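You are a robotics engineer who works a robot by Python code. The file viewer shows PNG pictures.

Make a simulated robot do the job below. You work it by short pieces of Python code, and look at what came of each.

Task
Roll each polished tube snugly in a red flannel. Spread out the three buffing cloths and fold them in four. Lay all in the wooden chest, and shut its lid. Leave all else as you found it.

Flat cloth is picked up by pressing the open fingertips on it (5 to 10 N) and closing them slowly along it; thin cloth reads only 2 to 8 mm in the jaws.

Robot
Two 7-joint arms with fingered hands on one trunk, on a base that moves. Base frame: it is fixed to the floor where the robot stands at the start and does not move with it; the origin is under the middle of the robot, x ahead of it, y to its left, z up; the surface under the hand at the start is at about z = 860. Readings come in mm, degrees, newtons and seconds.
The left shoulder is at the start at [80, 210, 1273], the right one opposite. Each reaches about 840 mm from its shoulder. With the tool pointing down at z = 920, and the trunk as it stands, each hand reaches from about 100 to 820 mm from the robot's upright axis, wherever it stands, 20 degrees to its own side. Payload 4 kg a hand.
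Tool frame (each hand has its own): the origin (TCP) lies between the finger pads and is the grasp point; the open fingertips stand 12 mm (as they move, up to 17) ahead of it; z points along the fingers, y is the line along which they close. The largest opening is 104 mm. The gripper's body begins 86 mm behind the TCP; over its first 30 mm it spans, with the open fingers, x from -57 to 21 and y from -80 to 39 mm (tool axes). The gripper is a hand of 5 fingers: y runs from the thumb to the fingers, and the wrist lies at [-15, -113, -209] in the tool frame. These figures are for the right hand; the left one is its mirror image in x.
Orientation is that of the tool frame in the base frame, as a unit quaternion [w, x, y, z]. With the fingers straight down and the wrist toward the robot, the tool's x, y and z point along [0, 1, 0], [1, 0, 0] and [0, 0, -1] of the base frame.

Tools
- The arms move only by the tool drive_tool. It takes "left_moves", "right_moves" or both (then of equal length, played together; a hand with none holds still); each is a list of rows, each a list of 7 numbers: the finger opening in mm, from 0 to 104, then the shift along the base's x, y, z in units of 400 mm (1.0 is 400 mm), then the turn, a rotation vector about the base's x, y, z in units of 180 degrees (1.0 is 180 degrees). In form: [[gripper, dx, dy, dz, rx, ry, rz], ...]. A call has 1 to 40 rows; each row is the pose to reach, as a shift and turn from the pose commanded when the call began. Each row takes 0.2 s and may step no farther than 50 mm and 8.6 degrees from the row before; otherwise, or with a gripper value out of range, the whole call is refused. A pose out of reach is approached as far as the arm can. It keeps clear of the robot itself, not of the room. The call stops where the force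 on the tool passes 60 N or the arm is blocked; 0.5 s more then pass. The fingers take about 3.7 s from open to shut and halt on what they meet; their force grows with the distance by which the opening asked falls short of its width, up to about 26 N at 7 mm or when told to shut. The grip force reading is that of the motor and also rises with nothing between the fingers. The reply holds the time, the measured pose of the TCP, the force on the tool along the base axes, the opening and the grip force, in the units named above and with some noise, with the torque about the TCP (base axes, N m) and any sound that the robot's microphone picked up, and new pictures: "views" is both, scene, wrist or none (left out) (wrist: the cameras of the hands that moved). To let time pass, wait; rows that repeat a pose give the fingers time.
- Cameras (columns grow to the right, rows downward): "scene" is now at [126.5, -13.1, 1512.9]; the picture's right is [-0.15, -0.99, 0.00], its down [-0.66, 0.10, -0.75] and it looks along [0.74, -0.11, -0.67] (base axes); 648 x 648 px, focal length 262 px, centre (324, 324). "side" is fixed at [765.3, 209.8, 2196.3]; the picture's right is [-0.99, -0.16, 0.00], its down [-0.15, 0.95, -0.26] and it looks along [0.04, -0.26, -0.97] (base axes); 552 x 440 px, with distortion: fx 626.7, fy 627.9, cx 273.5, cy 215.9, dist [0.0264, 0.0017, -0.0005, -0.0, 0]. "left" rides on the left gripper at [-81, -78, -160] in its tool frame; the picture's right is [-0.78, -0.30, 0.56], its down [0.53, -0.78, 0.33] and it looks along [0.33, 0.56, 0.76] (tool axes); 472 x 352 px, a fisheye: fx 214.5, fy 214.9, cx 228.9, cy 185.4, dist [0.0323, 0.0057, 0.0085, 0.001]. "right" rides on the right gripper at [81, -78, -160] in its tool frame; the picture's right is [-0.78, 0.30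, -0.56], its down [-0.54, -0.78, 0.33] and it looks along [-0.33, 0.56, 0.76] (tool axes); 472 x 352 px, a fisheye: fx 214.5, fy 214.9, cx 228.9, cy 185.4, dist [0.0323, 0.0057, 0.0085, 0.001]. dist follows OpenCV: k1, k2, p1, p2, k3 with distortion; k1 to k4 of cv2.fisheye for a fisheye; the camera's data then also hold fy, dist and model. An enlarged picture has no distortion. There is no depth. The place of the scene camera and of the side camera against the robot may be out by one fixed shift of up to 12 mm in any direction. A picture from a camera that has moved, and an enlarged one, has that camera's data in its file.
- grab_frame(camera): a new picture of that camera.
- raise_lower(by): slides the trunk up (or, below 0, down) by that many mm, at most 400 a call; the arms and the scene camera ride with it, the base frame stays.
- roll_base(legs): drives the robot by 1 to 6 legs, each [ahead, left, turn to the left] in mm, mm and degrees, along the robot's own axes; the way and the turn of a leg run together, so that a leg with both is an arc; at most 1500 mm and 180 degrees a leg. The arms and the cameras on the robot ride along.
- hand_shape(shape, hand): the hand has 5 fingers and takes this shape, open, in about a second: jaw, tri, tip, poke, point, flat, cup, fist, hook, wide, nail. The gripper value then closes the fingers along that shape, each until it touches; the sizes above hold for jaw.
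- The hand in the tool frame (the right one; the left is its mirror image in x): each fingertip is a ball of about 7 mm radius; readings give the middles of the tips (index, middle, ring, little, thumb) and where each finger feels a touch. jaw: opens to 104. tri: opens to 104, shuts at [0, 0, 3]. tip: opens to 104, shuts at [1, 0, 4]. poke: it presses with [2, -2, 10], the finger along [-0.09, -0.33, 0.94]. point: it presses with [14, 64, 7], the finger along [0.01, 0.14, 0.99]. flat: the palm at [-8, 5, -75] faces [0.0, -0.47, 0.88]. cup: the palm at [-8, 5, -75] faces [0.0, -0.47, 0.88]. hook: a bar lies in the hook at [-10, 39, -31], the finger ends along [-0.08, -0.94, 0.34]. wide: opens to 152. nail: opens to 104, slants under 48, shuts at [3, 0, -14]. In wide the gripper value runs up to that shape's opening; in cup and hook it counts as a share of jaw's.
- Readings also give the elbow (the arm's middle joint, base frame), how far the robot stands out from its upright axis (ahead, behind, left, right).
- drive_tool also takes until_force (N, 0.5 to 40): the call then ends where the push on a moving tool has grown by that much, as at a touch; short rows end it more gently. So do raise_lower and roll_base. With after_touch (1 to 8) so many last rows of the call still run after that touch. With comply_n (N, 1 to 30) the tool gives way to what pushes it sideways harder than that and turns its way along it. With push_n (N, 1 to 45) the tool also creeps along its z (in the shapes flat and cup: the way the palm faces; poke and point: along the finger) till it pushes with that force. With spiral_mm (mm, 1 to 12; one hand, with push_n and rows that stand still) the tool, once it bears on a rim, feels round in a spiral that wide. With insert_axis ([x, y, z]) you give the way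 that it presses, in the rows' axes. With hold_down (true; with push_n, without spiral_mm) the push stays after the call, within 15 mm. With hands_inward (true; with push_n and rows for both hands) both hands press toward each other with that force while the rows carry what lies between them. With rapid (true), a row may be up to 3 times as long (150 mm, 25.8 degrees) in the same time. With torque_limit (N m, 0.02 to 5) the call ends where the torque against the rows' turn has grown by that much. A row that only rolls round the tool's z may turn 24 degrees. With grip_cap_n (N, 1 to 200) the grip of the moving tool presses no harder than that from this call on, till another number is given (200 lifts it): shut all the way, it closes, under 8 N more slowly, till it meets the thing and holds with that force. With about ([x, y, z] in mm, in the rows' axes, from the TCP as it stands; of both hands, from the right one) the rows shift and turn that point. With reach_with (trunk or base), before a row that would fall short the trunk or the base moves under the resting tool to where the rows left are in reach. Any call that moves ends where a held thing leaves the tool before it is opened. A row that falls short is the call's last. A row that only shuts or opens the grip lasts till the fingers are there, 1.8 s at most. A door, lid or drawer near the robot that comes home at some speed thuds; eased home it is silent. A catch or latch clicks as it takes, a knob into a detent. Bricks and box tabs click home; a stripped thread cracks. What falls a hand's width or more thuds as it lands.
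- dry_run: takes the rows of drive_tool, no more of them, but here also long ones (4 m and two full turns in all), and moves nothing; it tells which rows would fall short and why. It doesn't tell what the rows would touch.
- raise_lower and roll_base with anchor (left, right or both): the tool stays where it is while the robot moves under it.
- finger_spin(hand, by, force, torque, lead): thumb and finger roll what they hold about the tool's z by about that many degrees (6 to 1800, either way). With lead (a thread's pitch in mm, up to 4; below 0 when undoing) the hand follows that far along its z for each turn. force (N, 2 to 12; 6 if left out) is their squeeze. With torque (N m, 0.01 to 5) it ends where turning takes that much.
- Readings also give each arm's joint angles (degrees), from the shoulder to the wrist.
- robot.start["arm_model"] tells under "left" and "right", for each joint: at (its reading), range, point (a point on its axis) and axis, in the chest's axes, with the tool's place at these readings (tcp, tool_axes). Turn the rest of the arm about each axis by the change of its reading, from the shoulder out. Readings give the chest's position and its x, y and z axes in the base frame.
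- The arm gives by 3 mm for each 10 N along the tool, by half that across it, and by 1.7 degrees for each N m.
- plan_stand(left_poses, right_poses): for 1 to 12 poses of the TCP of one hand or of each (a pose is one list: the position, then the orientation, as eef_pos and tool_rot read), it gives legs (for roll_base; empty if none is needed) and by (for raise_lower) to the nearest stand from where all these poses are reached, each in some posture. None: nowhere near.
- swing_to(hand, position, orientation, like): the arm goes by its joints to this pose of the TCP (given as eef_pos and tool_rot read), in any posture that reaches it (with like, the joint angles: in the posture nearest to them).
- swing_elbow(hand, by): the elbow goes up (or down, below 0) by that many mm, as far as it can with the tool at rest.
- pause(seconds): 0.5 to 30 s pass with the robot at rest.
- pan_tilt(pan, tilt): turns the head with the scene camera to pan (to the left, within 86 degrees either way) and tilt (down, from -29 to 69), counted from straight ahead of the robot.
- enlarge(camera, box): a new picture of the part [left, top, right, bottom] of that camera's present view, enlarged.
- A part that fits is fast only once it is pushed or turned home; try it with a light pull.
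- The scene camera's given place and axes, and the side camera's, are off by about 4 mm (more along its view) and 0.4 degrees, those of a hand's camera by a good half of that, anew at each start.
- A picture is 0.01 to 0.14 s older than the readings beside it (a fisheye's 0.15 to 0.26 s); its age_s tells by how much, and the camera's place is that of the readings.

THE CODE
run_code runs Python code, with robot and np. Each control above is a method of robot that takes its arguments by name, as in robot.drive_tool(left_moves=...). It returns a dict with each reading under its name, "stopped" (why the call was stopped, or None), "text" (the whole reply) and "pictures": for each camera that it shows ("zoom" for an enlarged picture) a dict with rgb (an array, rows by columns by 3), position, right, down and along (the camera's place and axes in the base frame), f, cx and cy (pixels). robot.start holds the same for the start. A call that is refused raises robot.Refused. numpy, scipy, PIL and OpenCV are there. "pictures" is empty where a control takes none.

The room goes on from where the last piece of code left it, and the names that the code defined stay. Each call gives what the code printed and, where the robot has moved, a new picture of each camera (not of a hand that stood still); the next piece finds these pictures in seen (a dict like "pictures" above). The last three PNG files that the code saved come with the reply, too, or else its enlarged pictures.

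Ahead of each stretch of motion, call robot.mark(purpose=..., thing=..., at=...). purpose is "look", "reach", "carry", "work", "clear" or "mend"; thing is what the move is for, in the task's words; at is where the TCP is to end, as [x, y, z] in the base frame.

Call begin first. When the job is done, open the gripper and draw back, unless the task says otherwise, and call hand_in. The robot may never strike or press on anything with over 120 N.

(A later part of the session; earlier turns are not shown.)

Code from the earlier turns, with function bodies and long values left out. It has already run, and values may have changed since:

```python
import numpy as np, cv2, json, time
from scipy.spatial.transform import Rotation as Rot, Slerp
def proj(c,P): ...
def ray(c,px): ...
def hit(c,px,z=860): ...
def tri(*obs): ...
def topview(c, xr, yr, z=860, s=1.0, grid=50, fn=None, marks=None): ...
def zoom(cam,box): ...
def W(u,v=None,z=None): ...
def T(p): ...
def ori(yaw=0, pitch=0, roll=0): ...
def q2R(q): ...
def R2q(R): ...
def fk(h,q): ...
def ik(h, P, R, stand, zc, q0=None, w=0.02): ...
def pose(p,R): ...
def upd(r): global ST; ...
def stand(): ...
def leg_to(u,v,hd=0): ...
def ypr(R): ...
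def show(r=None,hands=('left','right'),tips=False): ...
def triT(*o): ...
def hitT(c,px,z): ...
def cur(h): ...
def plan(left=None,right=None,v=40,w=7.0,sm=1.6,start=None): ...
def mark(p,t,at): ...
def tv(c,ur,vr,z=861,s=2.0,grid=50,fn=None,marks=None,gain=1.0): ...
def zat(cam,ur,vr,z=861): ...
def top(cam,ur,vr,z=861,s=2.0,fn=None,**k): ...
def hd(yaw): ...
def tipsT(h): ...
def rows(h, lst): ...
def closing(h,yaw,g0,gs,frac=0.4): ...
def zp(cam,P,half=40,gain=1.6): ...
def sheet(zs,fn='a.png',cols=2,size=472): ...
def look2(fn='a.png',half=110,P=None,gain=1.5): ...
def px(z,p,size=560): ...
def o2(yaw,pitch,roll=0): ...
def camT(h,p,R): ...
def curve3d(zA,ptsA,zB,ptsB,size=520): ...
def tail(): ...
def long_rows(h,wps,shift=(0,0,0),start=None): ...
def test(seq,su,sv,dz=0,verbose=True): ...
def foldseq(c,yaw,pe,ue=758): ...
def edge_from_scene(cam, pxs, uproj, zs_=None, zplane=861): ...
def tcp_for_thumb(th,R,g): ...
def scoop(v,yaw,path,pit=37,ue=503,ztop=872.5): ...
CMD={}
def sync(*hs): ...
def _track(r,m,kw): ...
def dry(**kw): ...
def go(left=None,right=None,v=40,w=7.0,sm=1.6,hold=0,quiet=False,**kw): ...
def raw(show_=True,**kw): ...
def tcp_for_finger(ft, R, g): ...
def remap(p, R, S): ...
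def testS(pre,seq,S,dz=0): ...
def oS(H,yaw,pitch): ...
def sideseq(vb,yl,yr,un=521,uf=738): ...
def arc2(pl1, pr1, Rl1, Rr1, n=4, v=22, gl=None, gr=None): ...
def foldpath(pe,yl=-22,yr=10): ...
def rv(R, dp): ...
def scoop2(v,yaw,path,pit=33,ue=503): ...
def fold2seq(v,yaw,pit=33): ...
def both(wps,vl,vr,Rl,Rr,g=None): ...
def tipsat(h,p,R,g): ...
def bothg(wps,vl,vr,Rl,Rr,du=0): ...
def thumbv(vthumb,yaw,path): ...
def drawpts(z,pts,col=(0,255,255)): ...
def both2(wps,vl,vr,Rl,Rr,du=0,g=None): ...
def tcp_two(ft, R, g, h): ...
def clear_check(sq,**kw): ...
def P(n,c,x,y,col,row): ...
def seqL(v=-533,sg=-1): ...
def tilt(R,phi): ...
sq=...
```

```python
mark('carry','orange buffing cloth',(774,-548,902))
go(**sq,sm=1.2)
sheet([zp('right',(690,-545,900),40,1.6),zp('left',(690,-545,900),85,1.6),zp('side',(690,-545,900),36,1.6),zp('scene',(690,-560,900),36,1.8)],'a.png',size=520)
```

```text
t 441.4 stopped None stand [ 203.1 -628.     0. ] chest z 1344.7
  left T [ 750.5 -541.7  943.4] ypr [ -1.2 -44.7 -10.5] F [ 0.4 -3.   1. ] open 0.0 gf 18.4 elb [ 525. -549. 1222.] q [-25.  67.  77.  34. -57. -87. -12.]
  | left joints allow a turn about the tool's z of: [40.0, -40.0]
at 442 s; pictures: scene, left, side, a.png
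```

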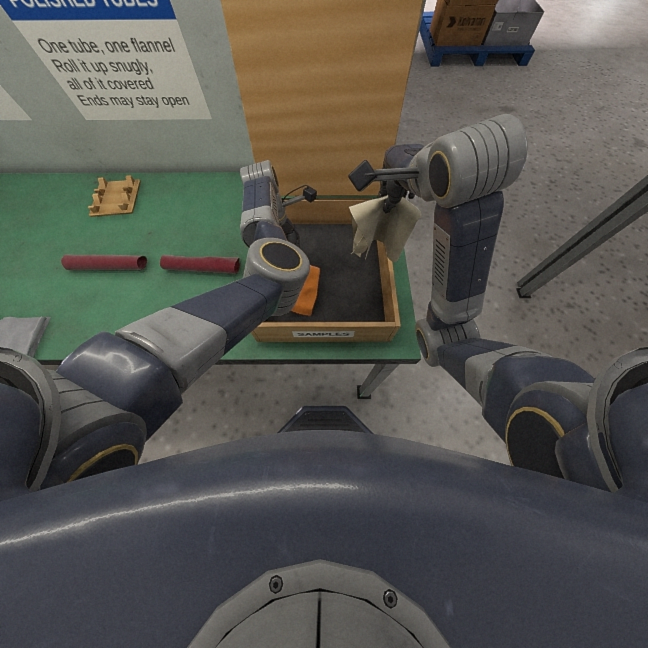

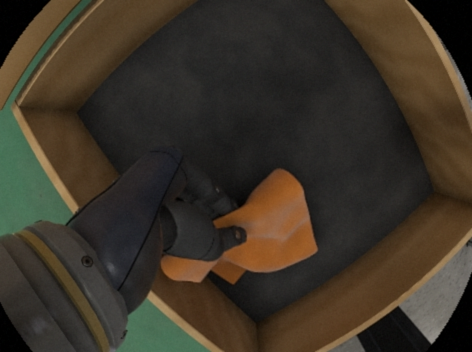

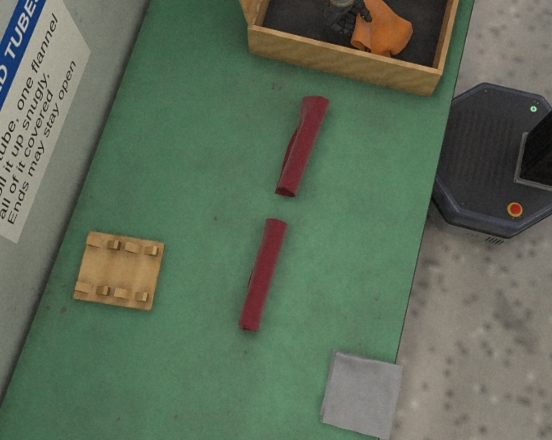

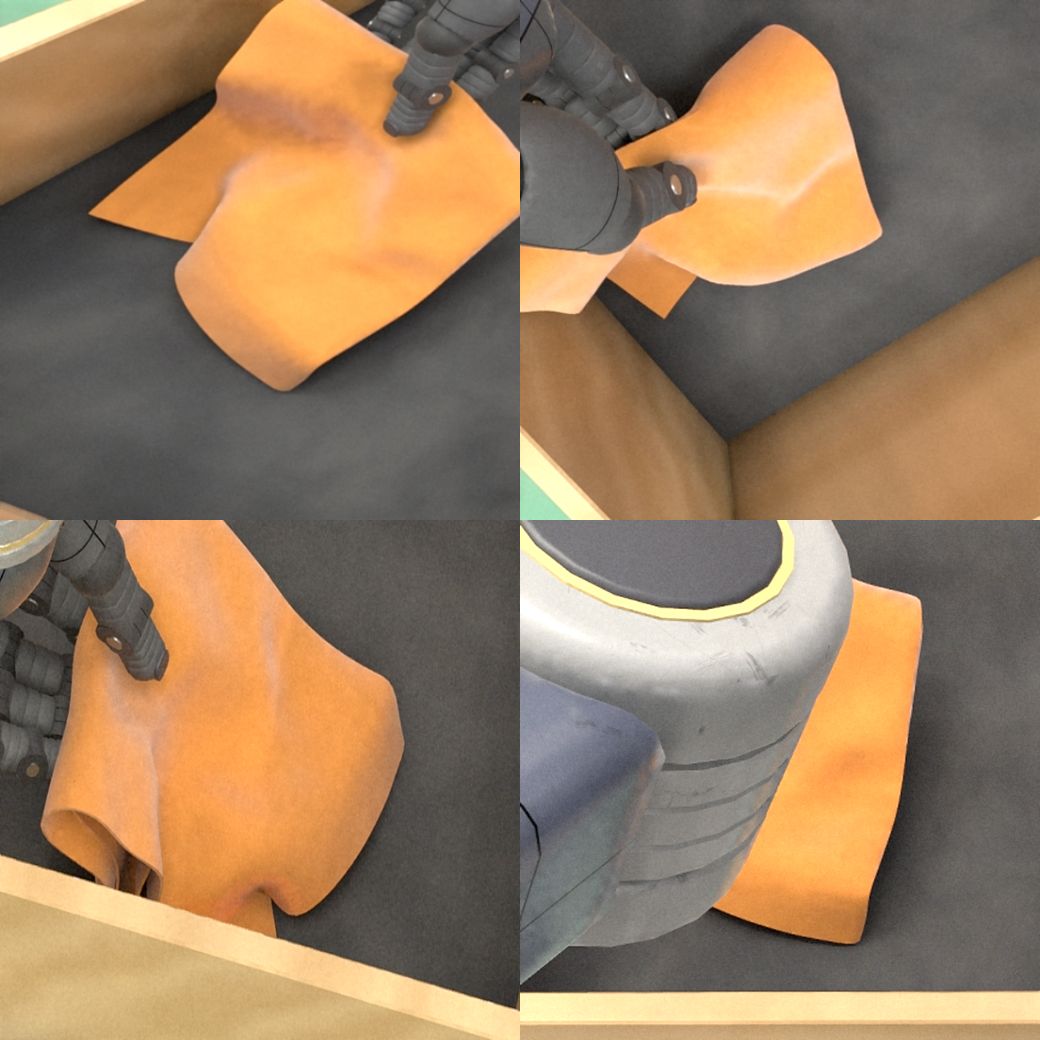

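```python
sq=dict(left=[((778,-552,922),o2(-2,-38,-3),None,9),((795,-556,902),o2(-2,-33,0),None,8)])
dry(**sq,sm=1.2); go(**sq,sm=1.2)
sheet([zp('right',(720,-550,890),40,1.6),zp('left',(720,-550,890),95,1.6),zp('side',(720,-550,890),36,1.6),zp('scene',(720,-560,890),36,1.8)],'a.png',size=520)
top('right',(560,860),(-680,-420),z=880,s=2.5,fn='b.png',gain=1.6)
```

```text
9 rows: every row is in reach
t 445.1 stopped None stand [ 203.1 -628.     0. ] chest z 1344.7
  left T [ 793.8 -555.7  903.2] ypr [ -1.6 -32.9  -1.1] F [ 0.6 -1.7  0.1] open 0.0 gf 18.2 elb [ 517. -552. 1209.] q [-27.  64.  71.  27. -60. -71.  -2.]
  | left joints allow a turn about the tool's z of: [30.0, -30.0]
at 445 s; pictures: scene, left, side, a.png, b.png
```

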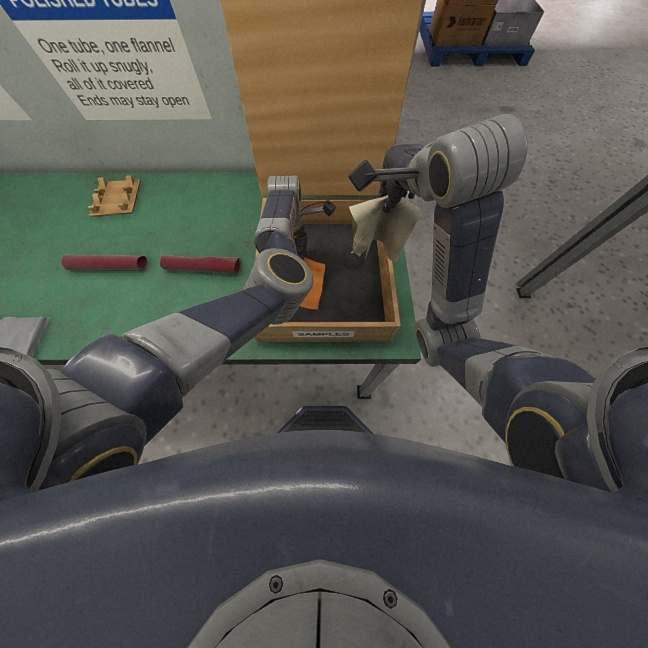

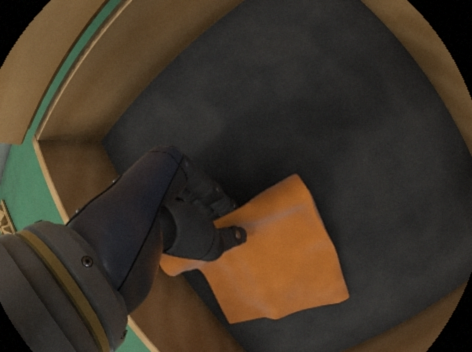

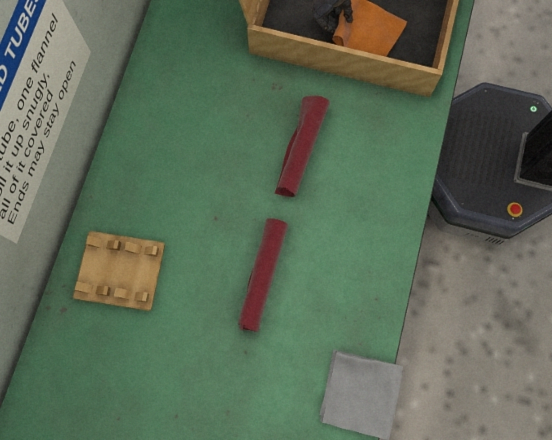

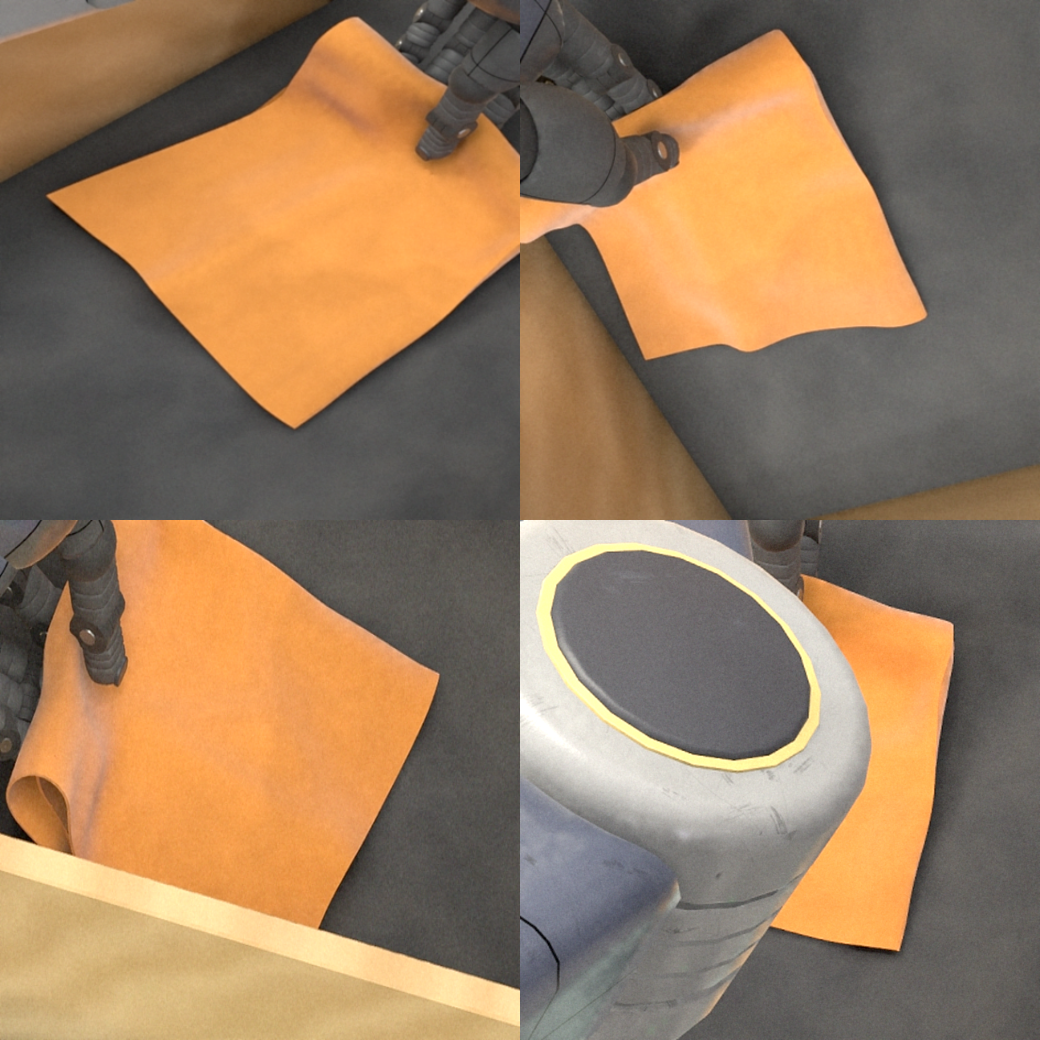

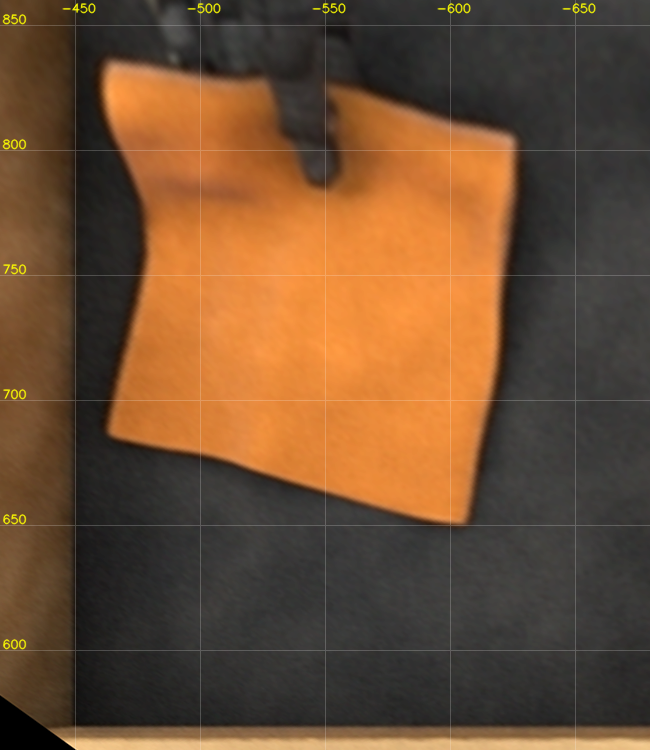

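```python
sq=dict(left=[((795,-556,895),o2(-2,-32),0,5),((803,-556,897),o2(-2,-28),30,4),((812,-556,897),o2(-2,-22),34,5),((838,-556,900),o2(-2,-12),36,9),((835,-545,960),o2(-2,0),38,18),((770,-490,1090),o2(-8,10),40,30)])
for w_ in sq['left'][:4]: print(tipsat('left',*w_[:3])[[1,2,4]].tolist())
mark('clear','orange buffing cloth',(770,-490,1090))
m=plan(start=CMD,**sq,sm=1.2); t=robot.dry_run(**m)['text']; print(t[:150])
if 'every row' in t: go(**sq,sm=1.2)
top('left',(560,1000),(-820,-420),z=880,s=2.0,fn='b.png',gain=1.6)
sheet([zp('right',(720,-550,890),45,1.6),zp('side',(720,-550,890),40,1.6)],'a.png',size=520)
```

```text
[[799.0, -545.0, 888.0], [803.0, -529.0, 890.0], [787.0, -556.0, 897.0]]
[[821.0, -546.0, 883.0], [824.0, -530.0, 886.0], [781.0, -555.0, 905.0]]
[[833.0, -546.0, 884.0], [836.0, -530.0, 887.0], [788.0, -555.0, 904.0]]
[[862.0, -546.0, 891.0], [864.0, -530.0, 894.0], [812.0, -555.0, 903.0]]
every row is in reach
left fingertips at the last pose, as now bent (base frame): [[714.0, -577.0, 1087.0], [717.0, -560.0, 1087.0], [717.0, -543.0, 1
t 449.8 stopped None stand [ 203.1 -628.     0. ] chest z 1344.1
  left T [ 767.6 -489.3 1091. ] ypr [-8.   9.9  1.6] F [ 0.8 -2.5 -0.1] open 39.3 gf 0.1 elb [ 400. -630. 1167.] q [-58.  55.  75. 103. -27. -73. -42.]
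  | left joints allow a turn about the tool's z of: [150.0, -180.0]
at 450 s; pictures: scene, left, side, b.png, a.png
```

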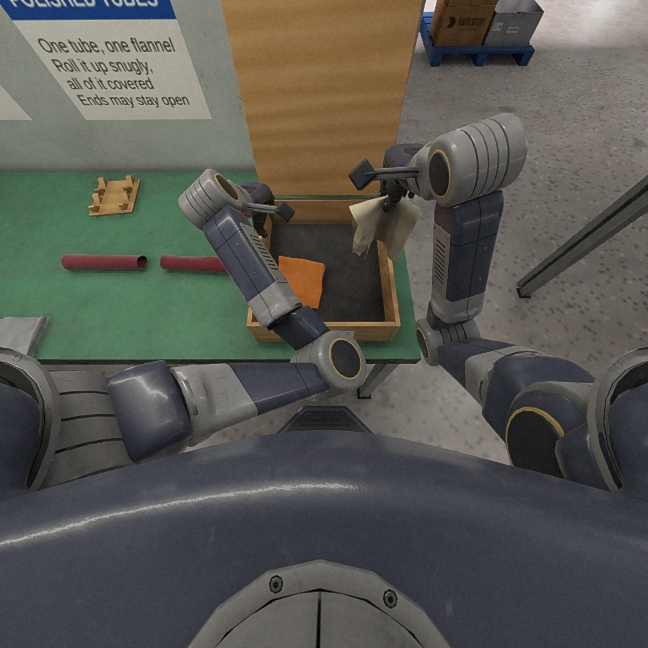

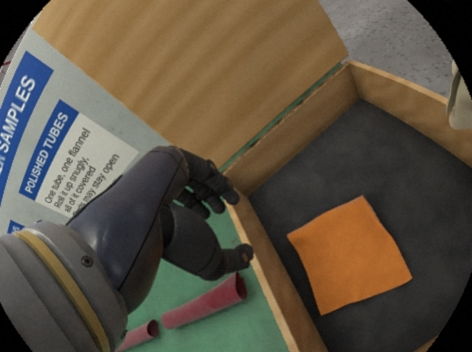

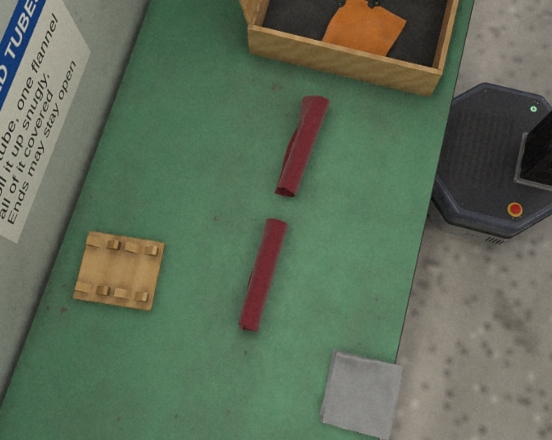

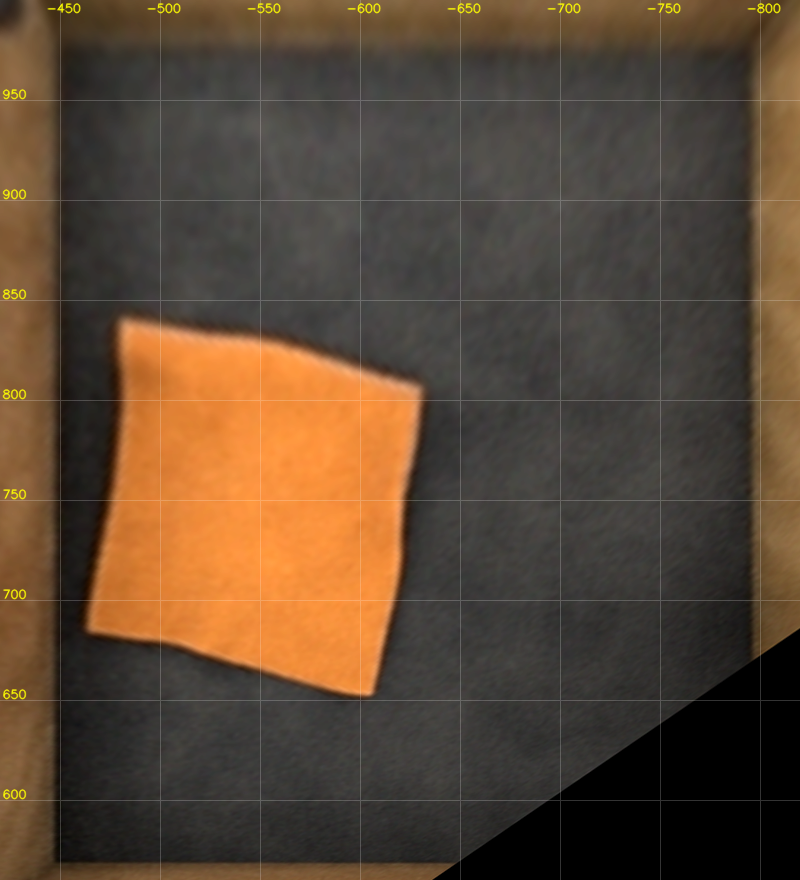

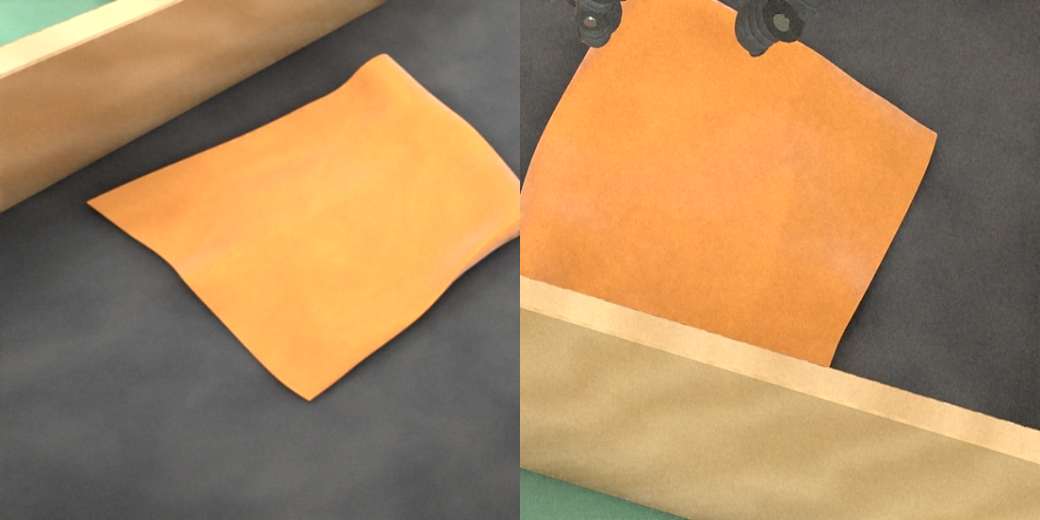

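```python
sq=dict(right=[((695,-705,1150),o2(2,-15,-15),None,20),((672,-675,1085),o2(2,-36,-32),None,18),((655,-668,1038),o2(2,-42,-38),None,14)],
        left=[((775,-400,1085),ori(-5,8),50,30),((785,-290,1050),ori(0,5),64,30),((795,-232,1010),ori(0,5),72,25)])
clear_check(sq)
dry(**sq)
dry(right=sq['right']+[((680,-683,1008),o2(2,-41,-30),None,10),((720,-702,980),o2(2,-43,-20),None,11),((754,-713,942),o2(2,-42,-9),None,11),((790,-720,900),o2(2,-33,0),None,11)])
```

```text
[(170, 276, 1082, 1197), (163, 283, 1081, 1187), (153, 291, 1080, 1174), (143, 301, 1079, 1161), (134, 312, 1078, 1147), (129, 329, 1073, 1133), (129, 351, 1065, 1117), (131, 373, 1057, 1101), (138, 394, 1049, 1085), (149, 414, 1039, 1070), (162, 431, 1028, 1057), (174, 447, 1017, 1044), (186, 461, 1008, 1033), (190, 467, 1004, 1028)]
14 rows: every row is in reach
33 rows: every row is in reach
at 450 s; pictures: scene, side
```

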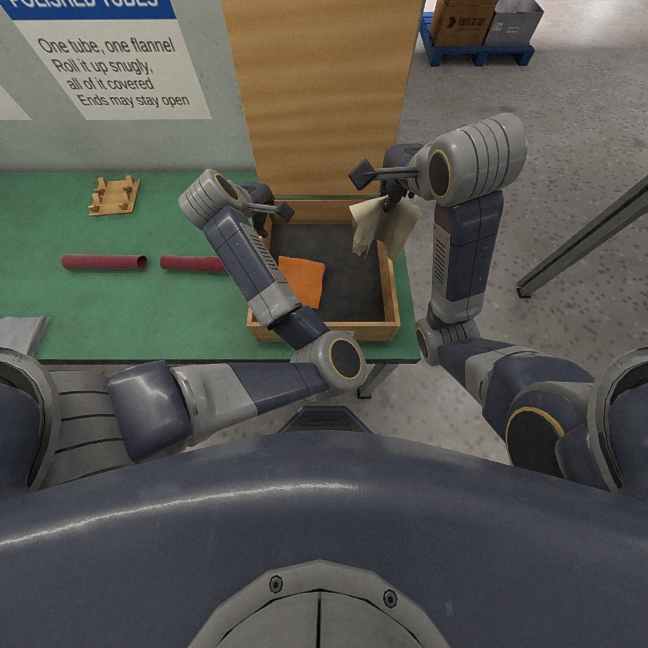

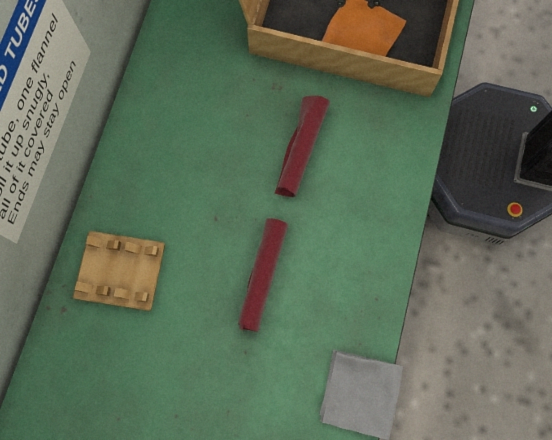

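```python
mark('carry','cream buffing cloth',(655,-668,1038))
go(**sq)
sheet([zp('right',(650,-668,960),85,1.5),zp('left',(650,-668,960),45,1.5),zp('scene',(650,-668,960),42,1.5),zp('right',(680,-540,880),70,1.6)],'a.png',size=520)
```

```text
t 454.1 stopped None stand [ 203.1 -628.     0. ] chest z 1343.9
  left T [ 792.7 -230.9 1011.1] ypr [0.1 4.9 0. ] F [ 0.8 -1.3 -0.9] open 70.6 gf 0.1 elb [ 523. -484. 1173.] q [-12.  56.  75.  78. -16. -74. -64.]
  right T [ 652.8 -668.2 1039.2] ypr [  2.1 -43.  -36.6] F [-2.6 -3.4 -1.5] open 0.0 gf 18.3 elb [ 583. -807. 1306.] q [  -9.   82. -101.   52.   78. -111.   61.]
  | left joints allow a turn about the tool's z of: [90.0, -150.0]
  | right joints allow a turn about the tool's z of: [30.0, -110.0]
at 454 s; pictures: scene, right, left, side, a.png
```

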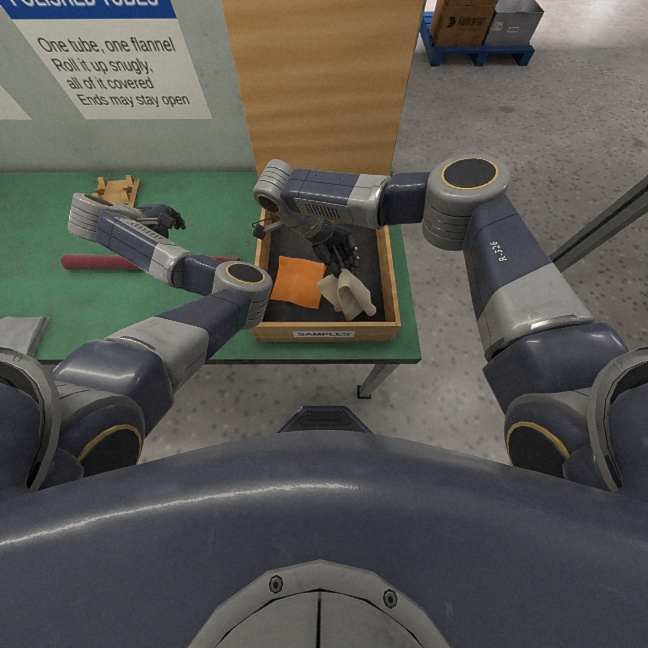

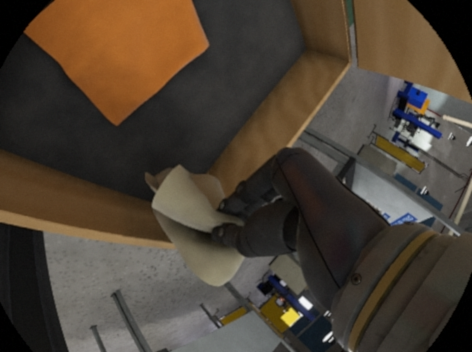

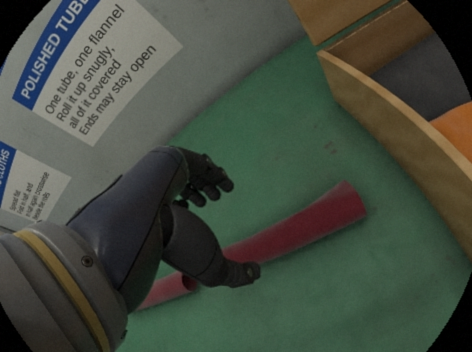

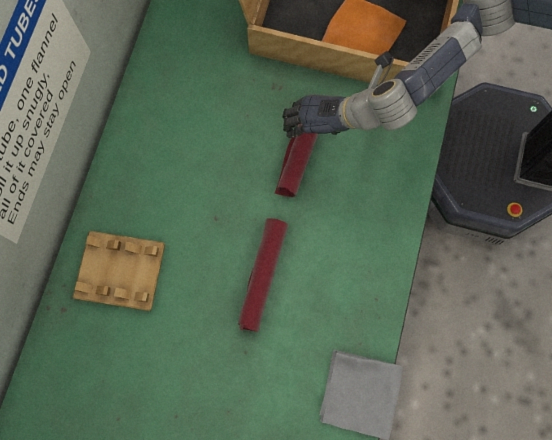

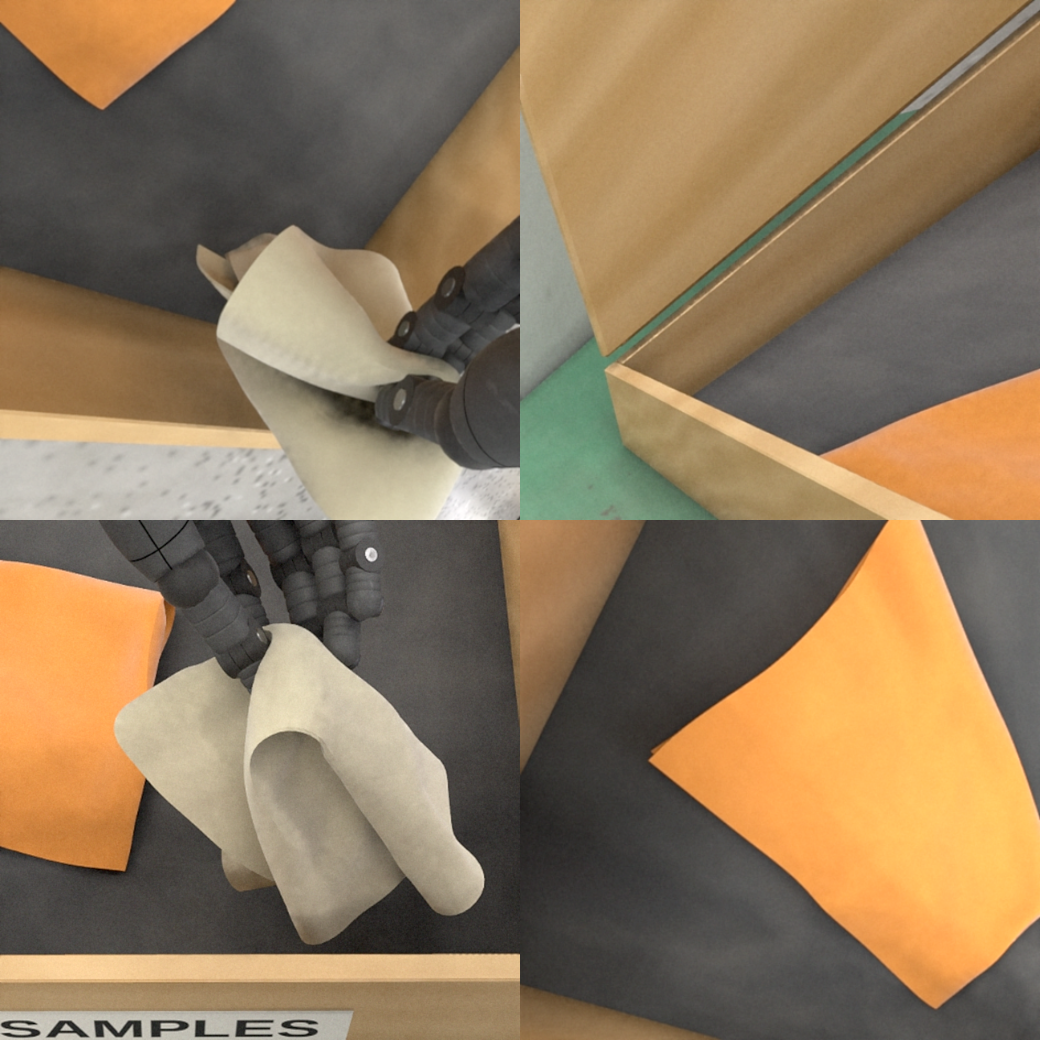

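```python
sq=dict(right=[((672,-705,1042),o2(2,-45,14),None,14)])
mark('carry','cream buffing cloth',(672,-705,1042))
dry(**sq); go(**sq)
sheet([zp('right',(660,-705,960),85,1.5),zp('scene',(660,-705,960),42,1.5)],'a.png',size=560)
```

```text
10 rows: every row is in reach
t 456.8 stopped None stand [ 203.1 -628.     0. ] chest z 1344.4
  right T [ 670.  -705.6 1043.3] ypr [  1.6 -44.4  15.3] F [-1.1 -3.7  0.1] open 0.0 gf 17.9 elb [ 525. -996. 1259.] q [ 30.  74. -86.  73.  90. -85.  39.]
  | right joints allow a turn about the tool's z of: [90.0, -90.0]
at 457 s; pictures: scene, right, side, a.png
```

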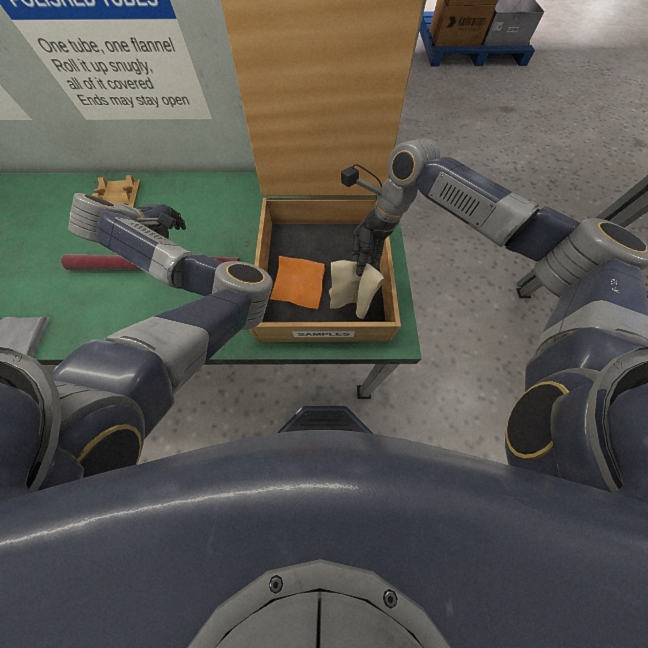

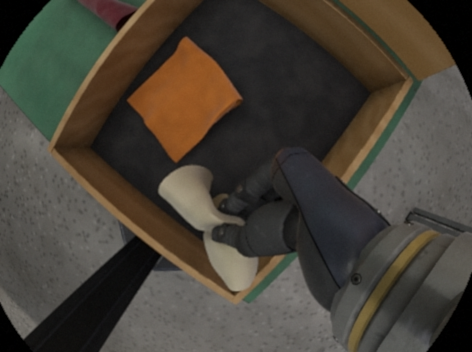

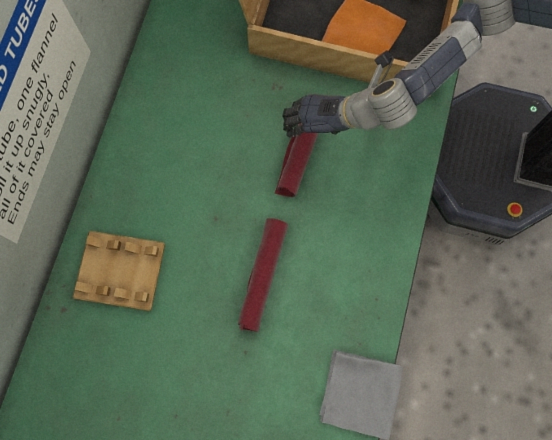

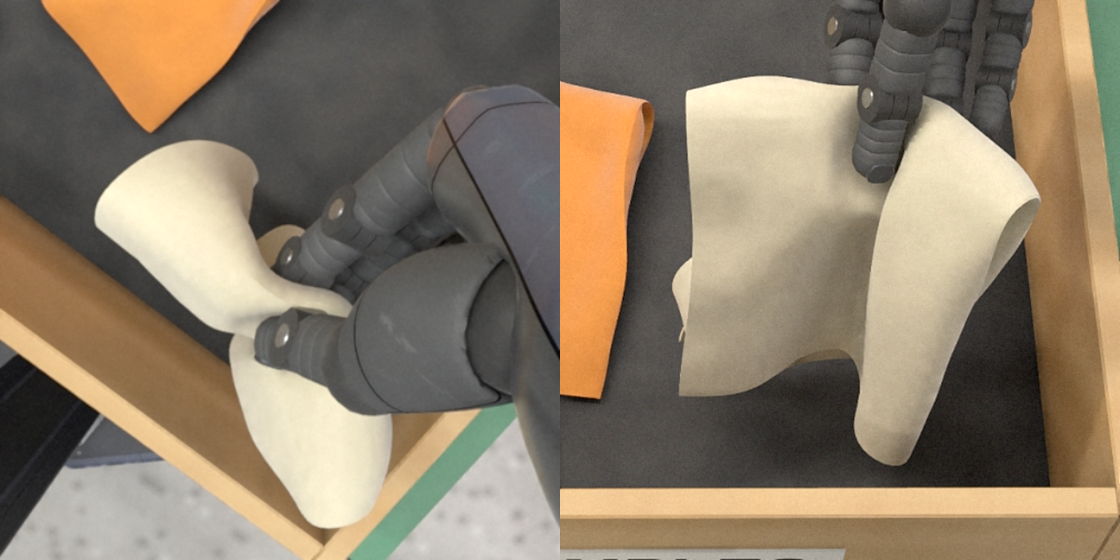

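```python
sq=dict(right=[((645,-722,1022),o2(2,-43,18),None,12),((672,-720,1002),o2(2,-43,16),None,10),((716,-716,976),o2(2,-43,11),None,11),((750,-713,940),o2(2,-42,5),None,11),((772,-712,918),o2(2,-38,2),None,9)])
mark('carry','cream buffing cloth',(790,-712,898))
dry(**sq,sm=1.2); go(**sq,sm=1.2)
sheet([zp('right',(700,-712,890),95,1.5),zp('scene',(700,-712,890),40,1.5)],'a.png',size=560)
```

```text
21 rows: every row is in reach
t 461.5 stopped None stand [ 203.1 -628.     0. ] chest z 1343.8
  right T [ 769.6 -711.8  918.8] ypr [  1.7 -38.1   3.3] F [-2.5 -1.9 -0.4] open 0.0 gf 17.5 elb [ 561. -893. 1238.] q [  8.  69. -90.  34.  81. -72.  25.]
  | right joints allow a turn about the tool's z of: [40.0, -40.0]
at 461 s; pictures: scene, right, side, a.png
```

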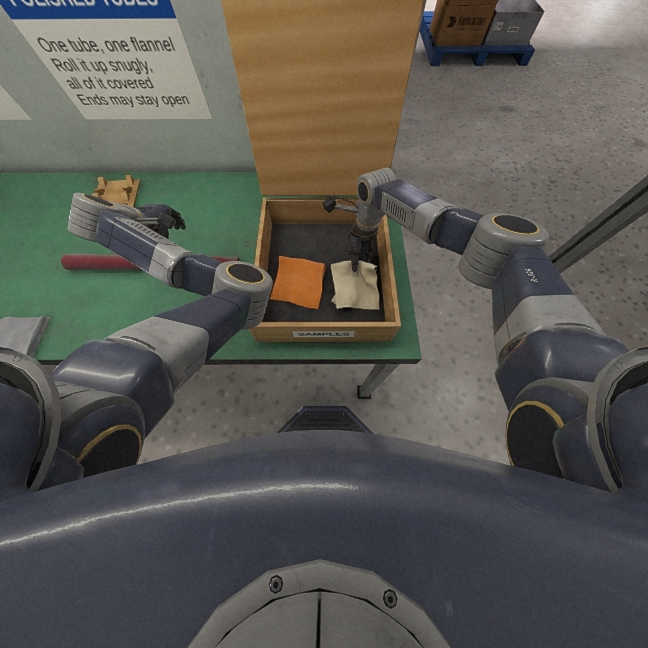

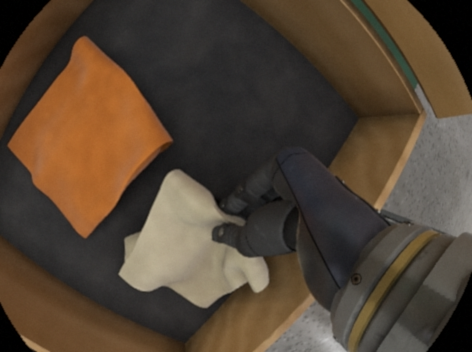

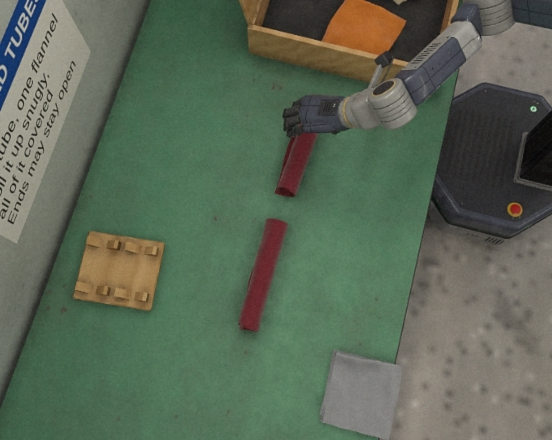

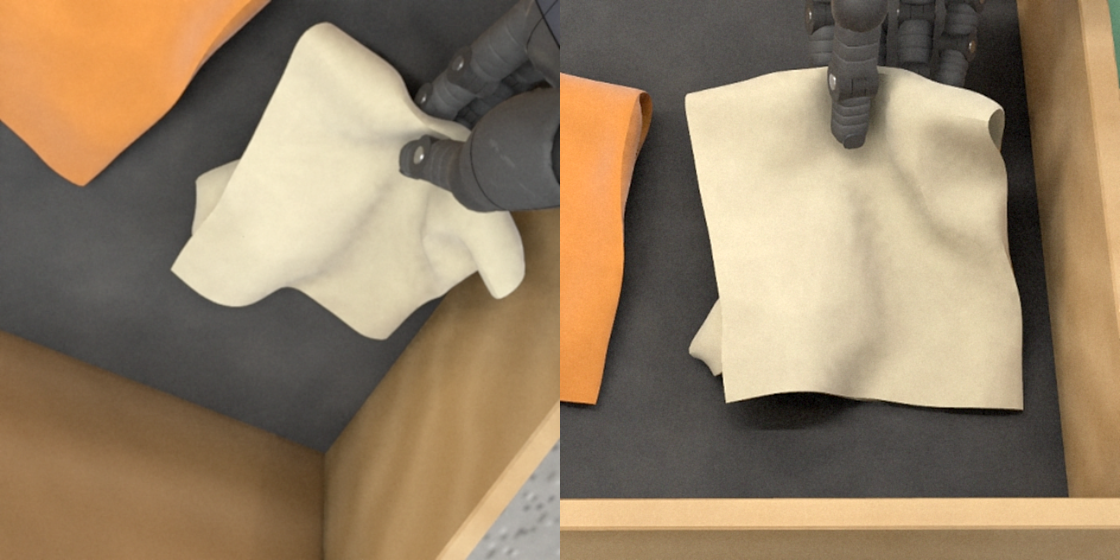

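```python
sq=dict(right=[((790,-710,906),o2(2,-34,0),None,8),((806,-708,899),o2(2,-30,0),None,7)])
dry(**sq,sm=1.2); go(**sq,sm=1.2)
sheet([zp('right',(720,-712,885),105,1.5),zp('scene',(720,-712,885),40,1.5)],'a.png',size=560)
top('scene',(560,1000),(-820,-420),z=880,s=2.0,fn='b.png',gain=1.4)
```

```text
7 rows: every row is in reach
t 463.1 stopped None stand [ 203.1 -628.     0. ] chest z 1343.8
  right T [ 804.1 -708.   899.6] ypr [  1.7 -30.    1. ] F [-2.1 -1.7  0.2] open 0.0 gf 17.7 elb [ 562. -876. 1233.] q [  4.  68. -90.  29.  77. -64.  26.]
  | right joints allow a turn about the tool's z of: [30.0, -40.0]
at 463 s; pictures: scene, right, side, a.png, b.png
```

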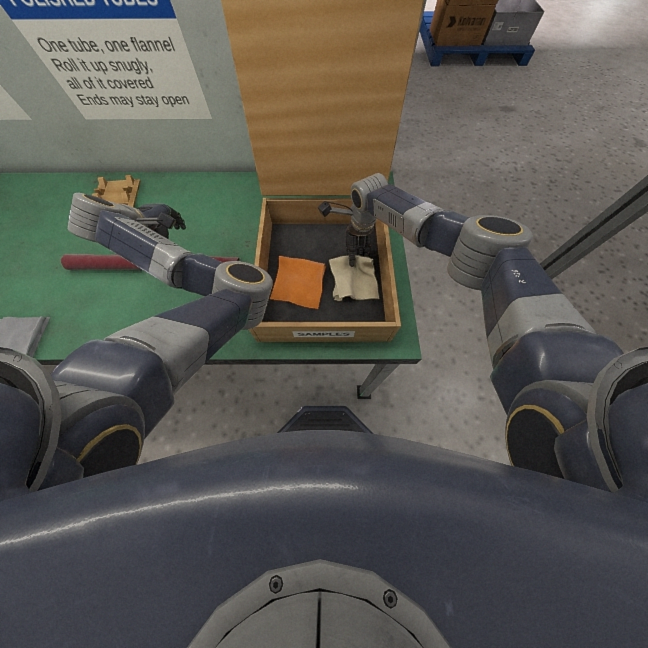

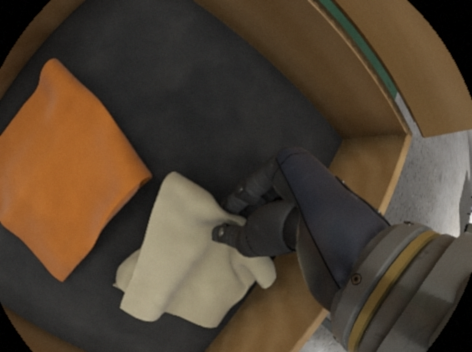

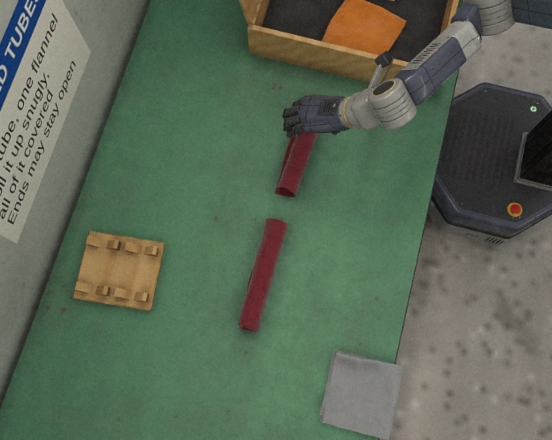

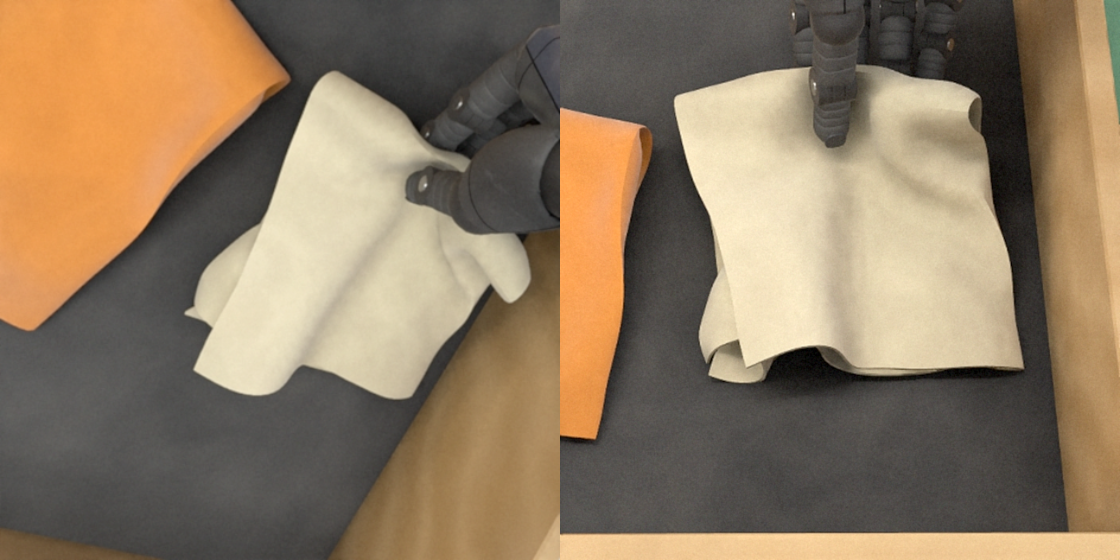

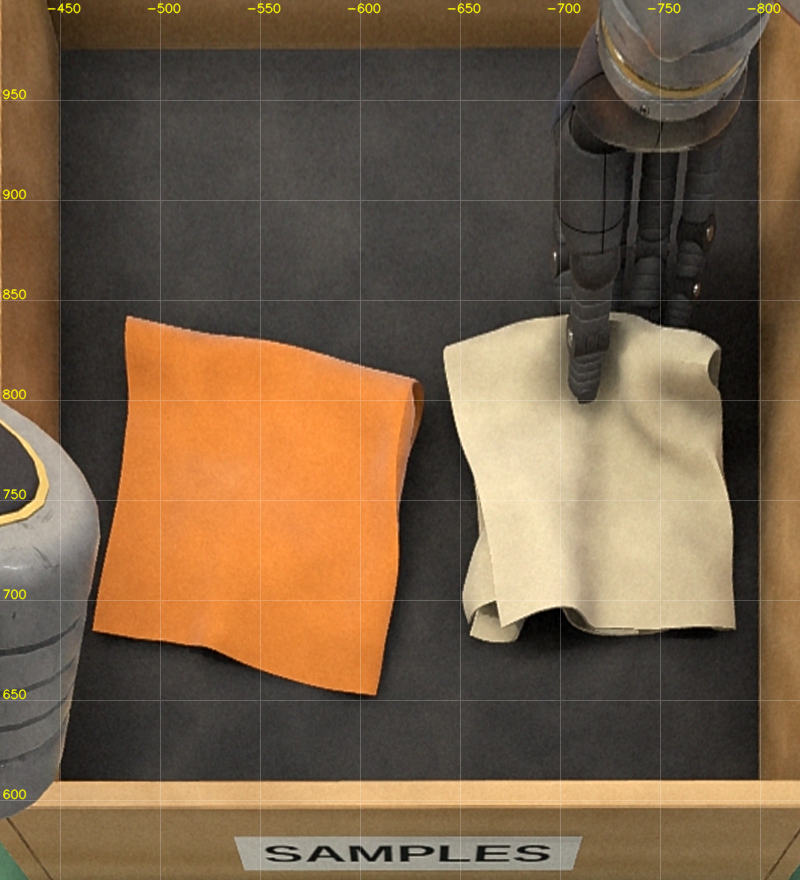

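```python
sheet([zp('scene',(690,-685,885),14,1.5),zp('right',(700,-680,885),45,1.5)],'a.png',size=700)
```

```text
at 463 s; pictures: a.png
```

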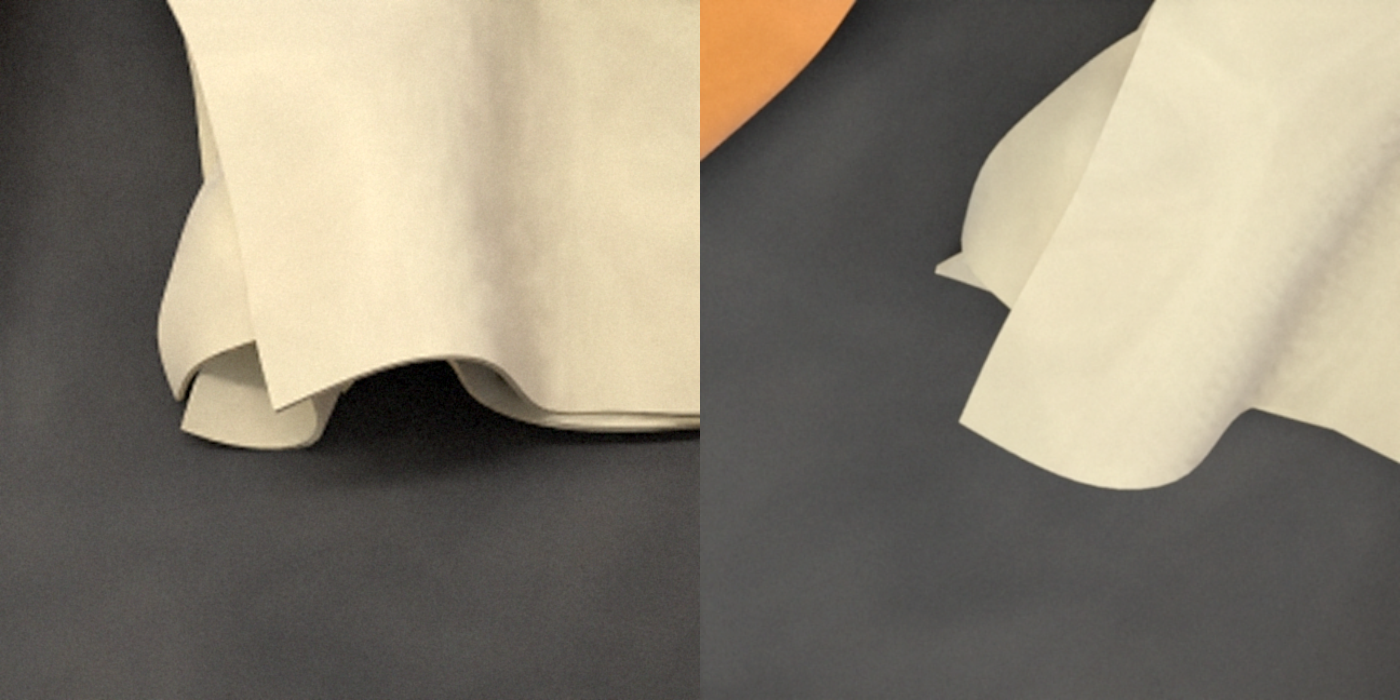

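```python
Rt=o2(0,20)
pT=tcp_for_thumb((702,-668,925),Rt,70)
sq=dict(right=[((806,-708,895),o2(2,-30),0,5),((813,-708,897),o2(2,-27),30,4),((821,-708,897),o2(2,-21),34,5),((846,-708,901),o2(2,-11),36,9),((840,-703,950),o2(1,2),48,16),(pT+[15,-5,22],o2(0,17),68,20),(pT,Rt,70,12)])
mark('clear','cream buffing cloth',pT)
dry(right=sq['right']+[(pT+[0,0,-46],Rt,70,10),(pT+[0,28,-46],Rt,70,10)],sm=1.2)
```

```text
29 rows: every row is in reach
at 463 s; pictures: scene, side
```

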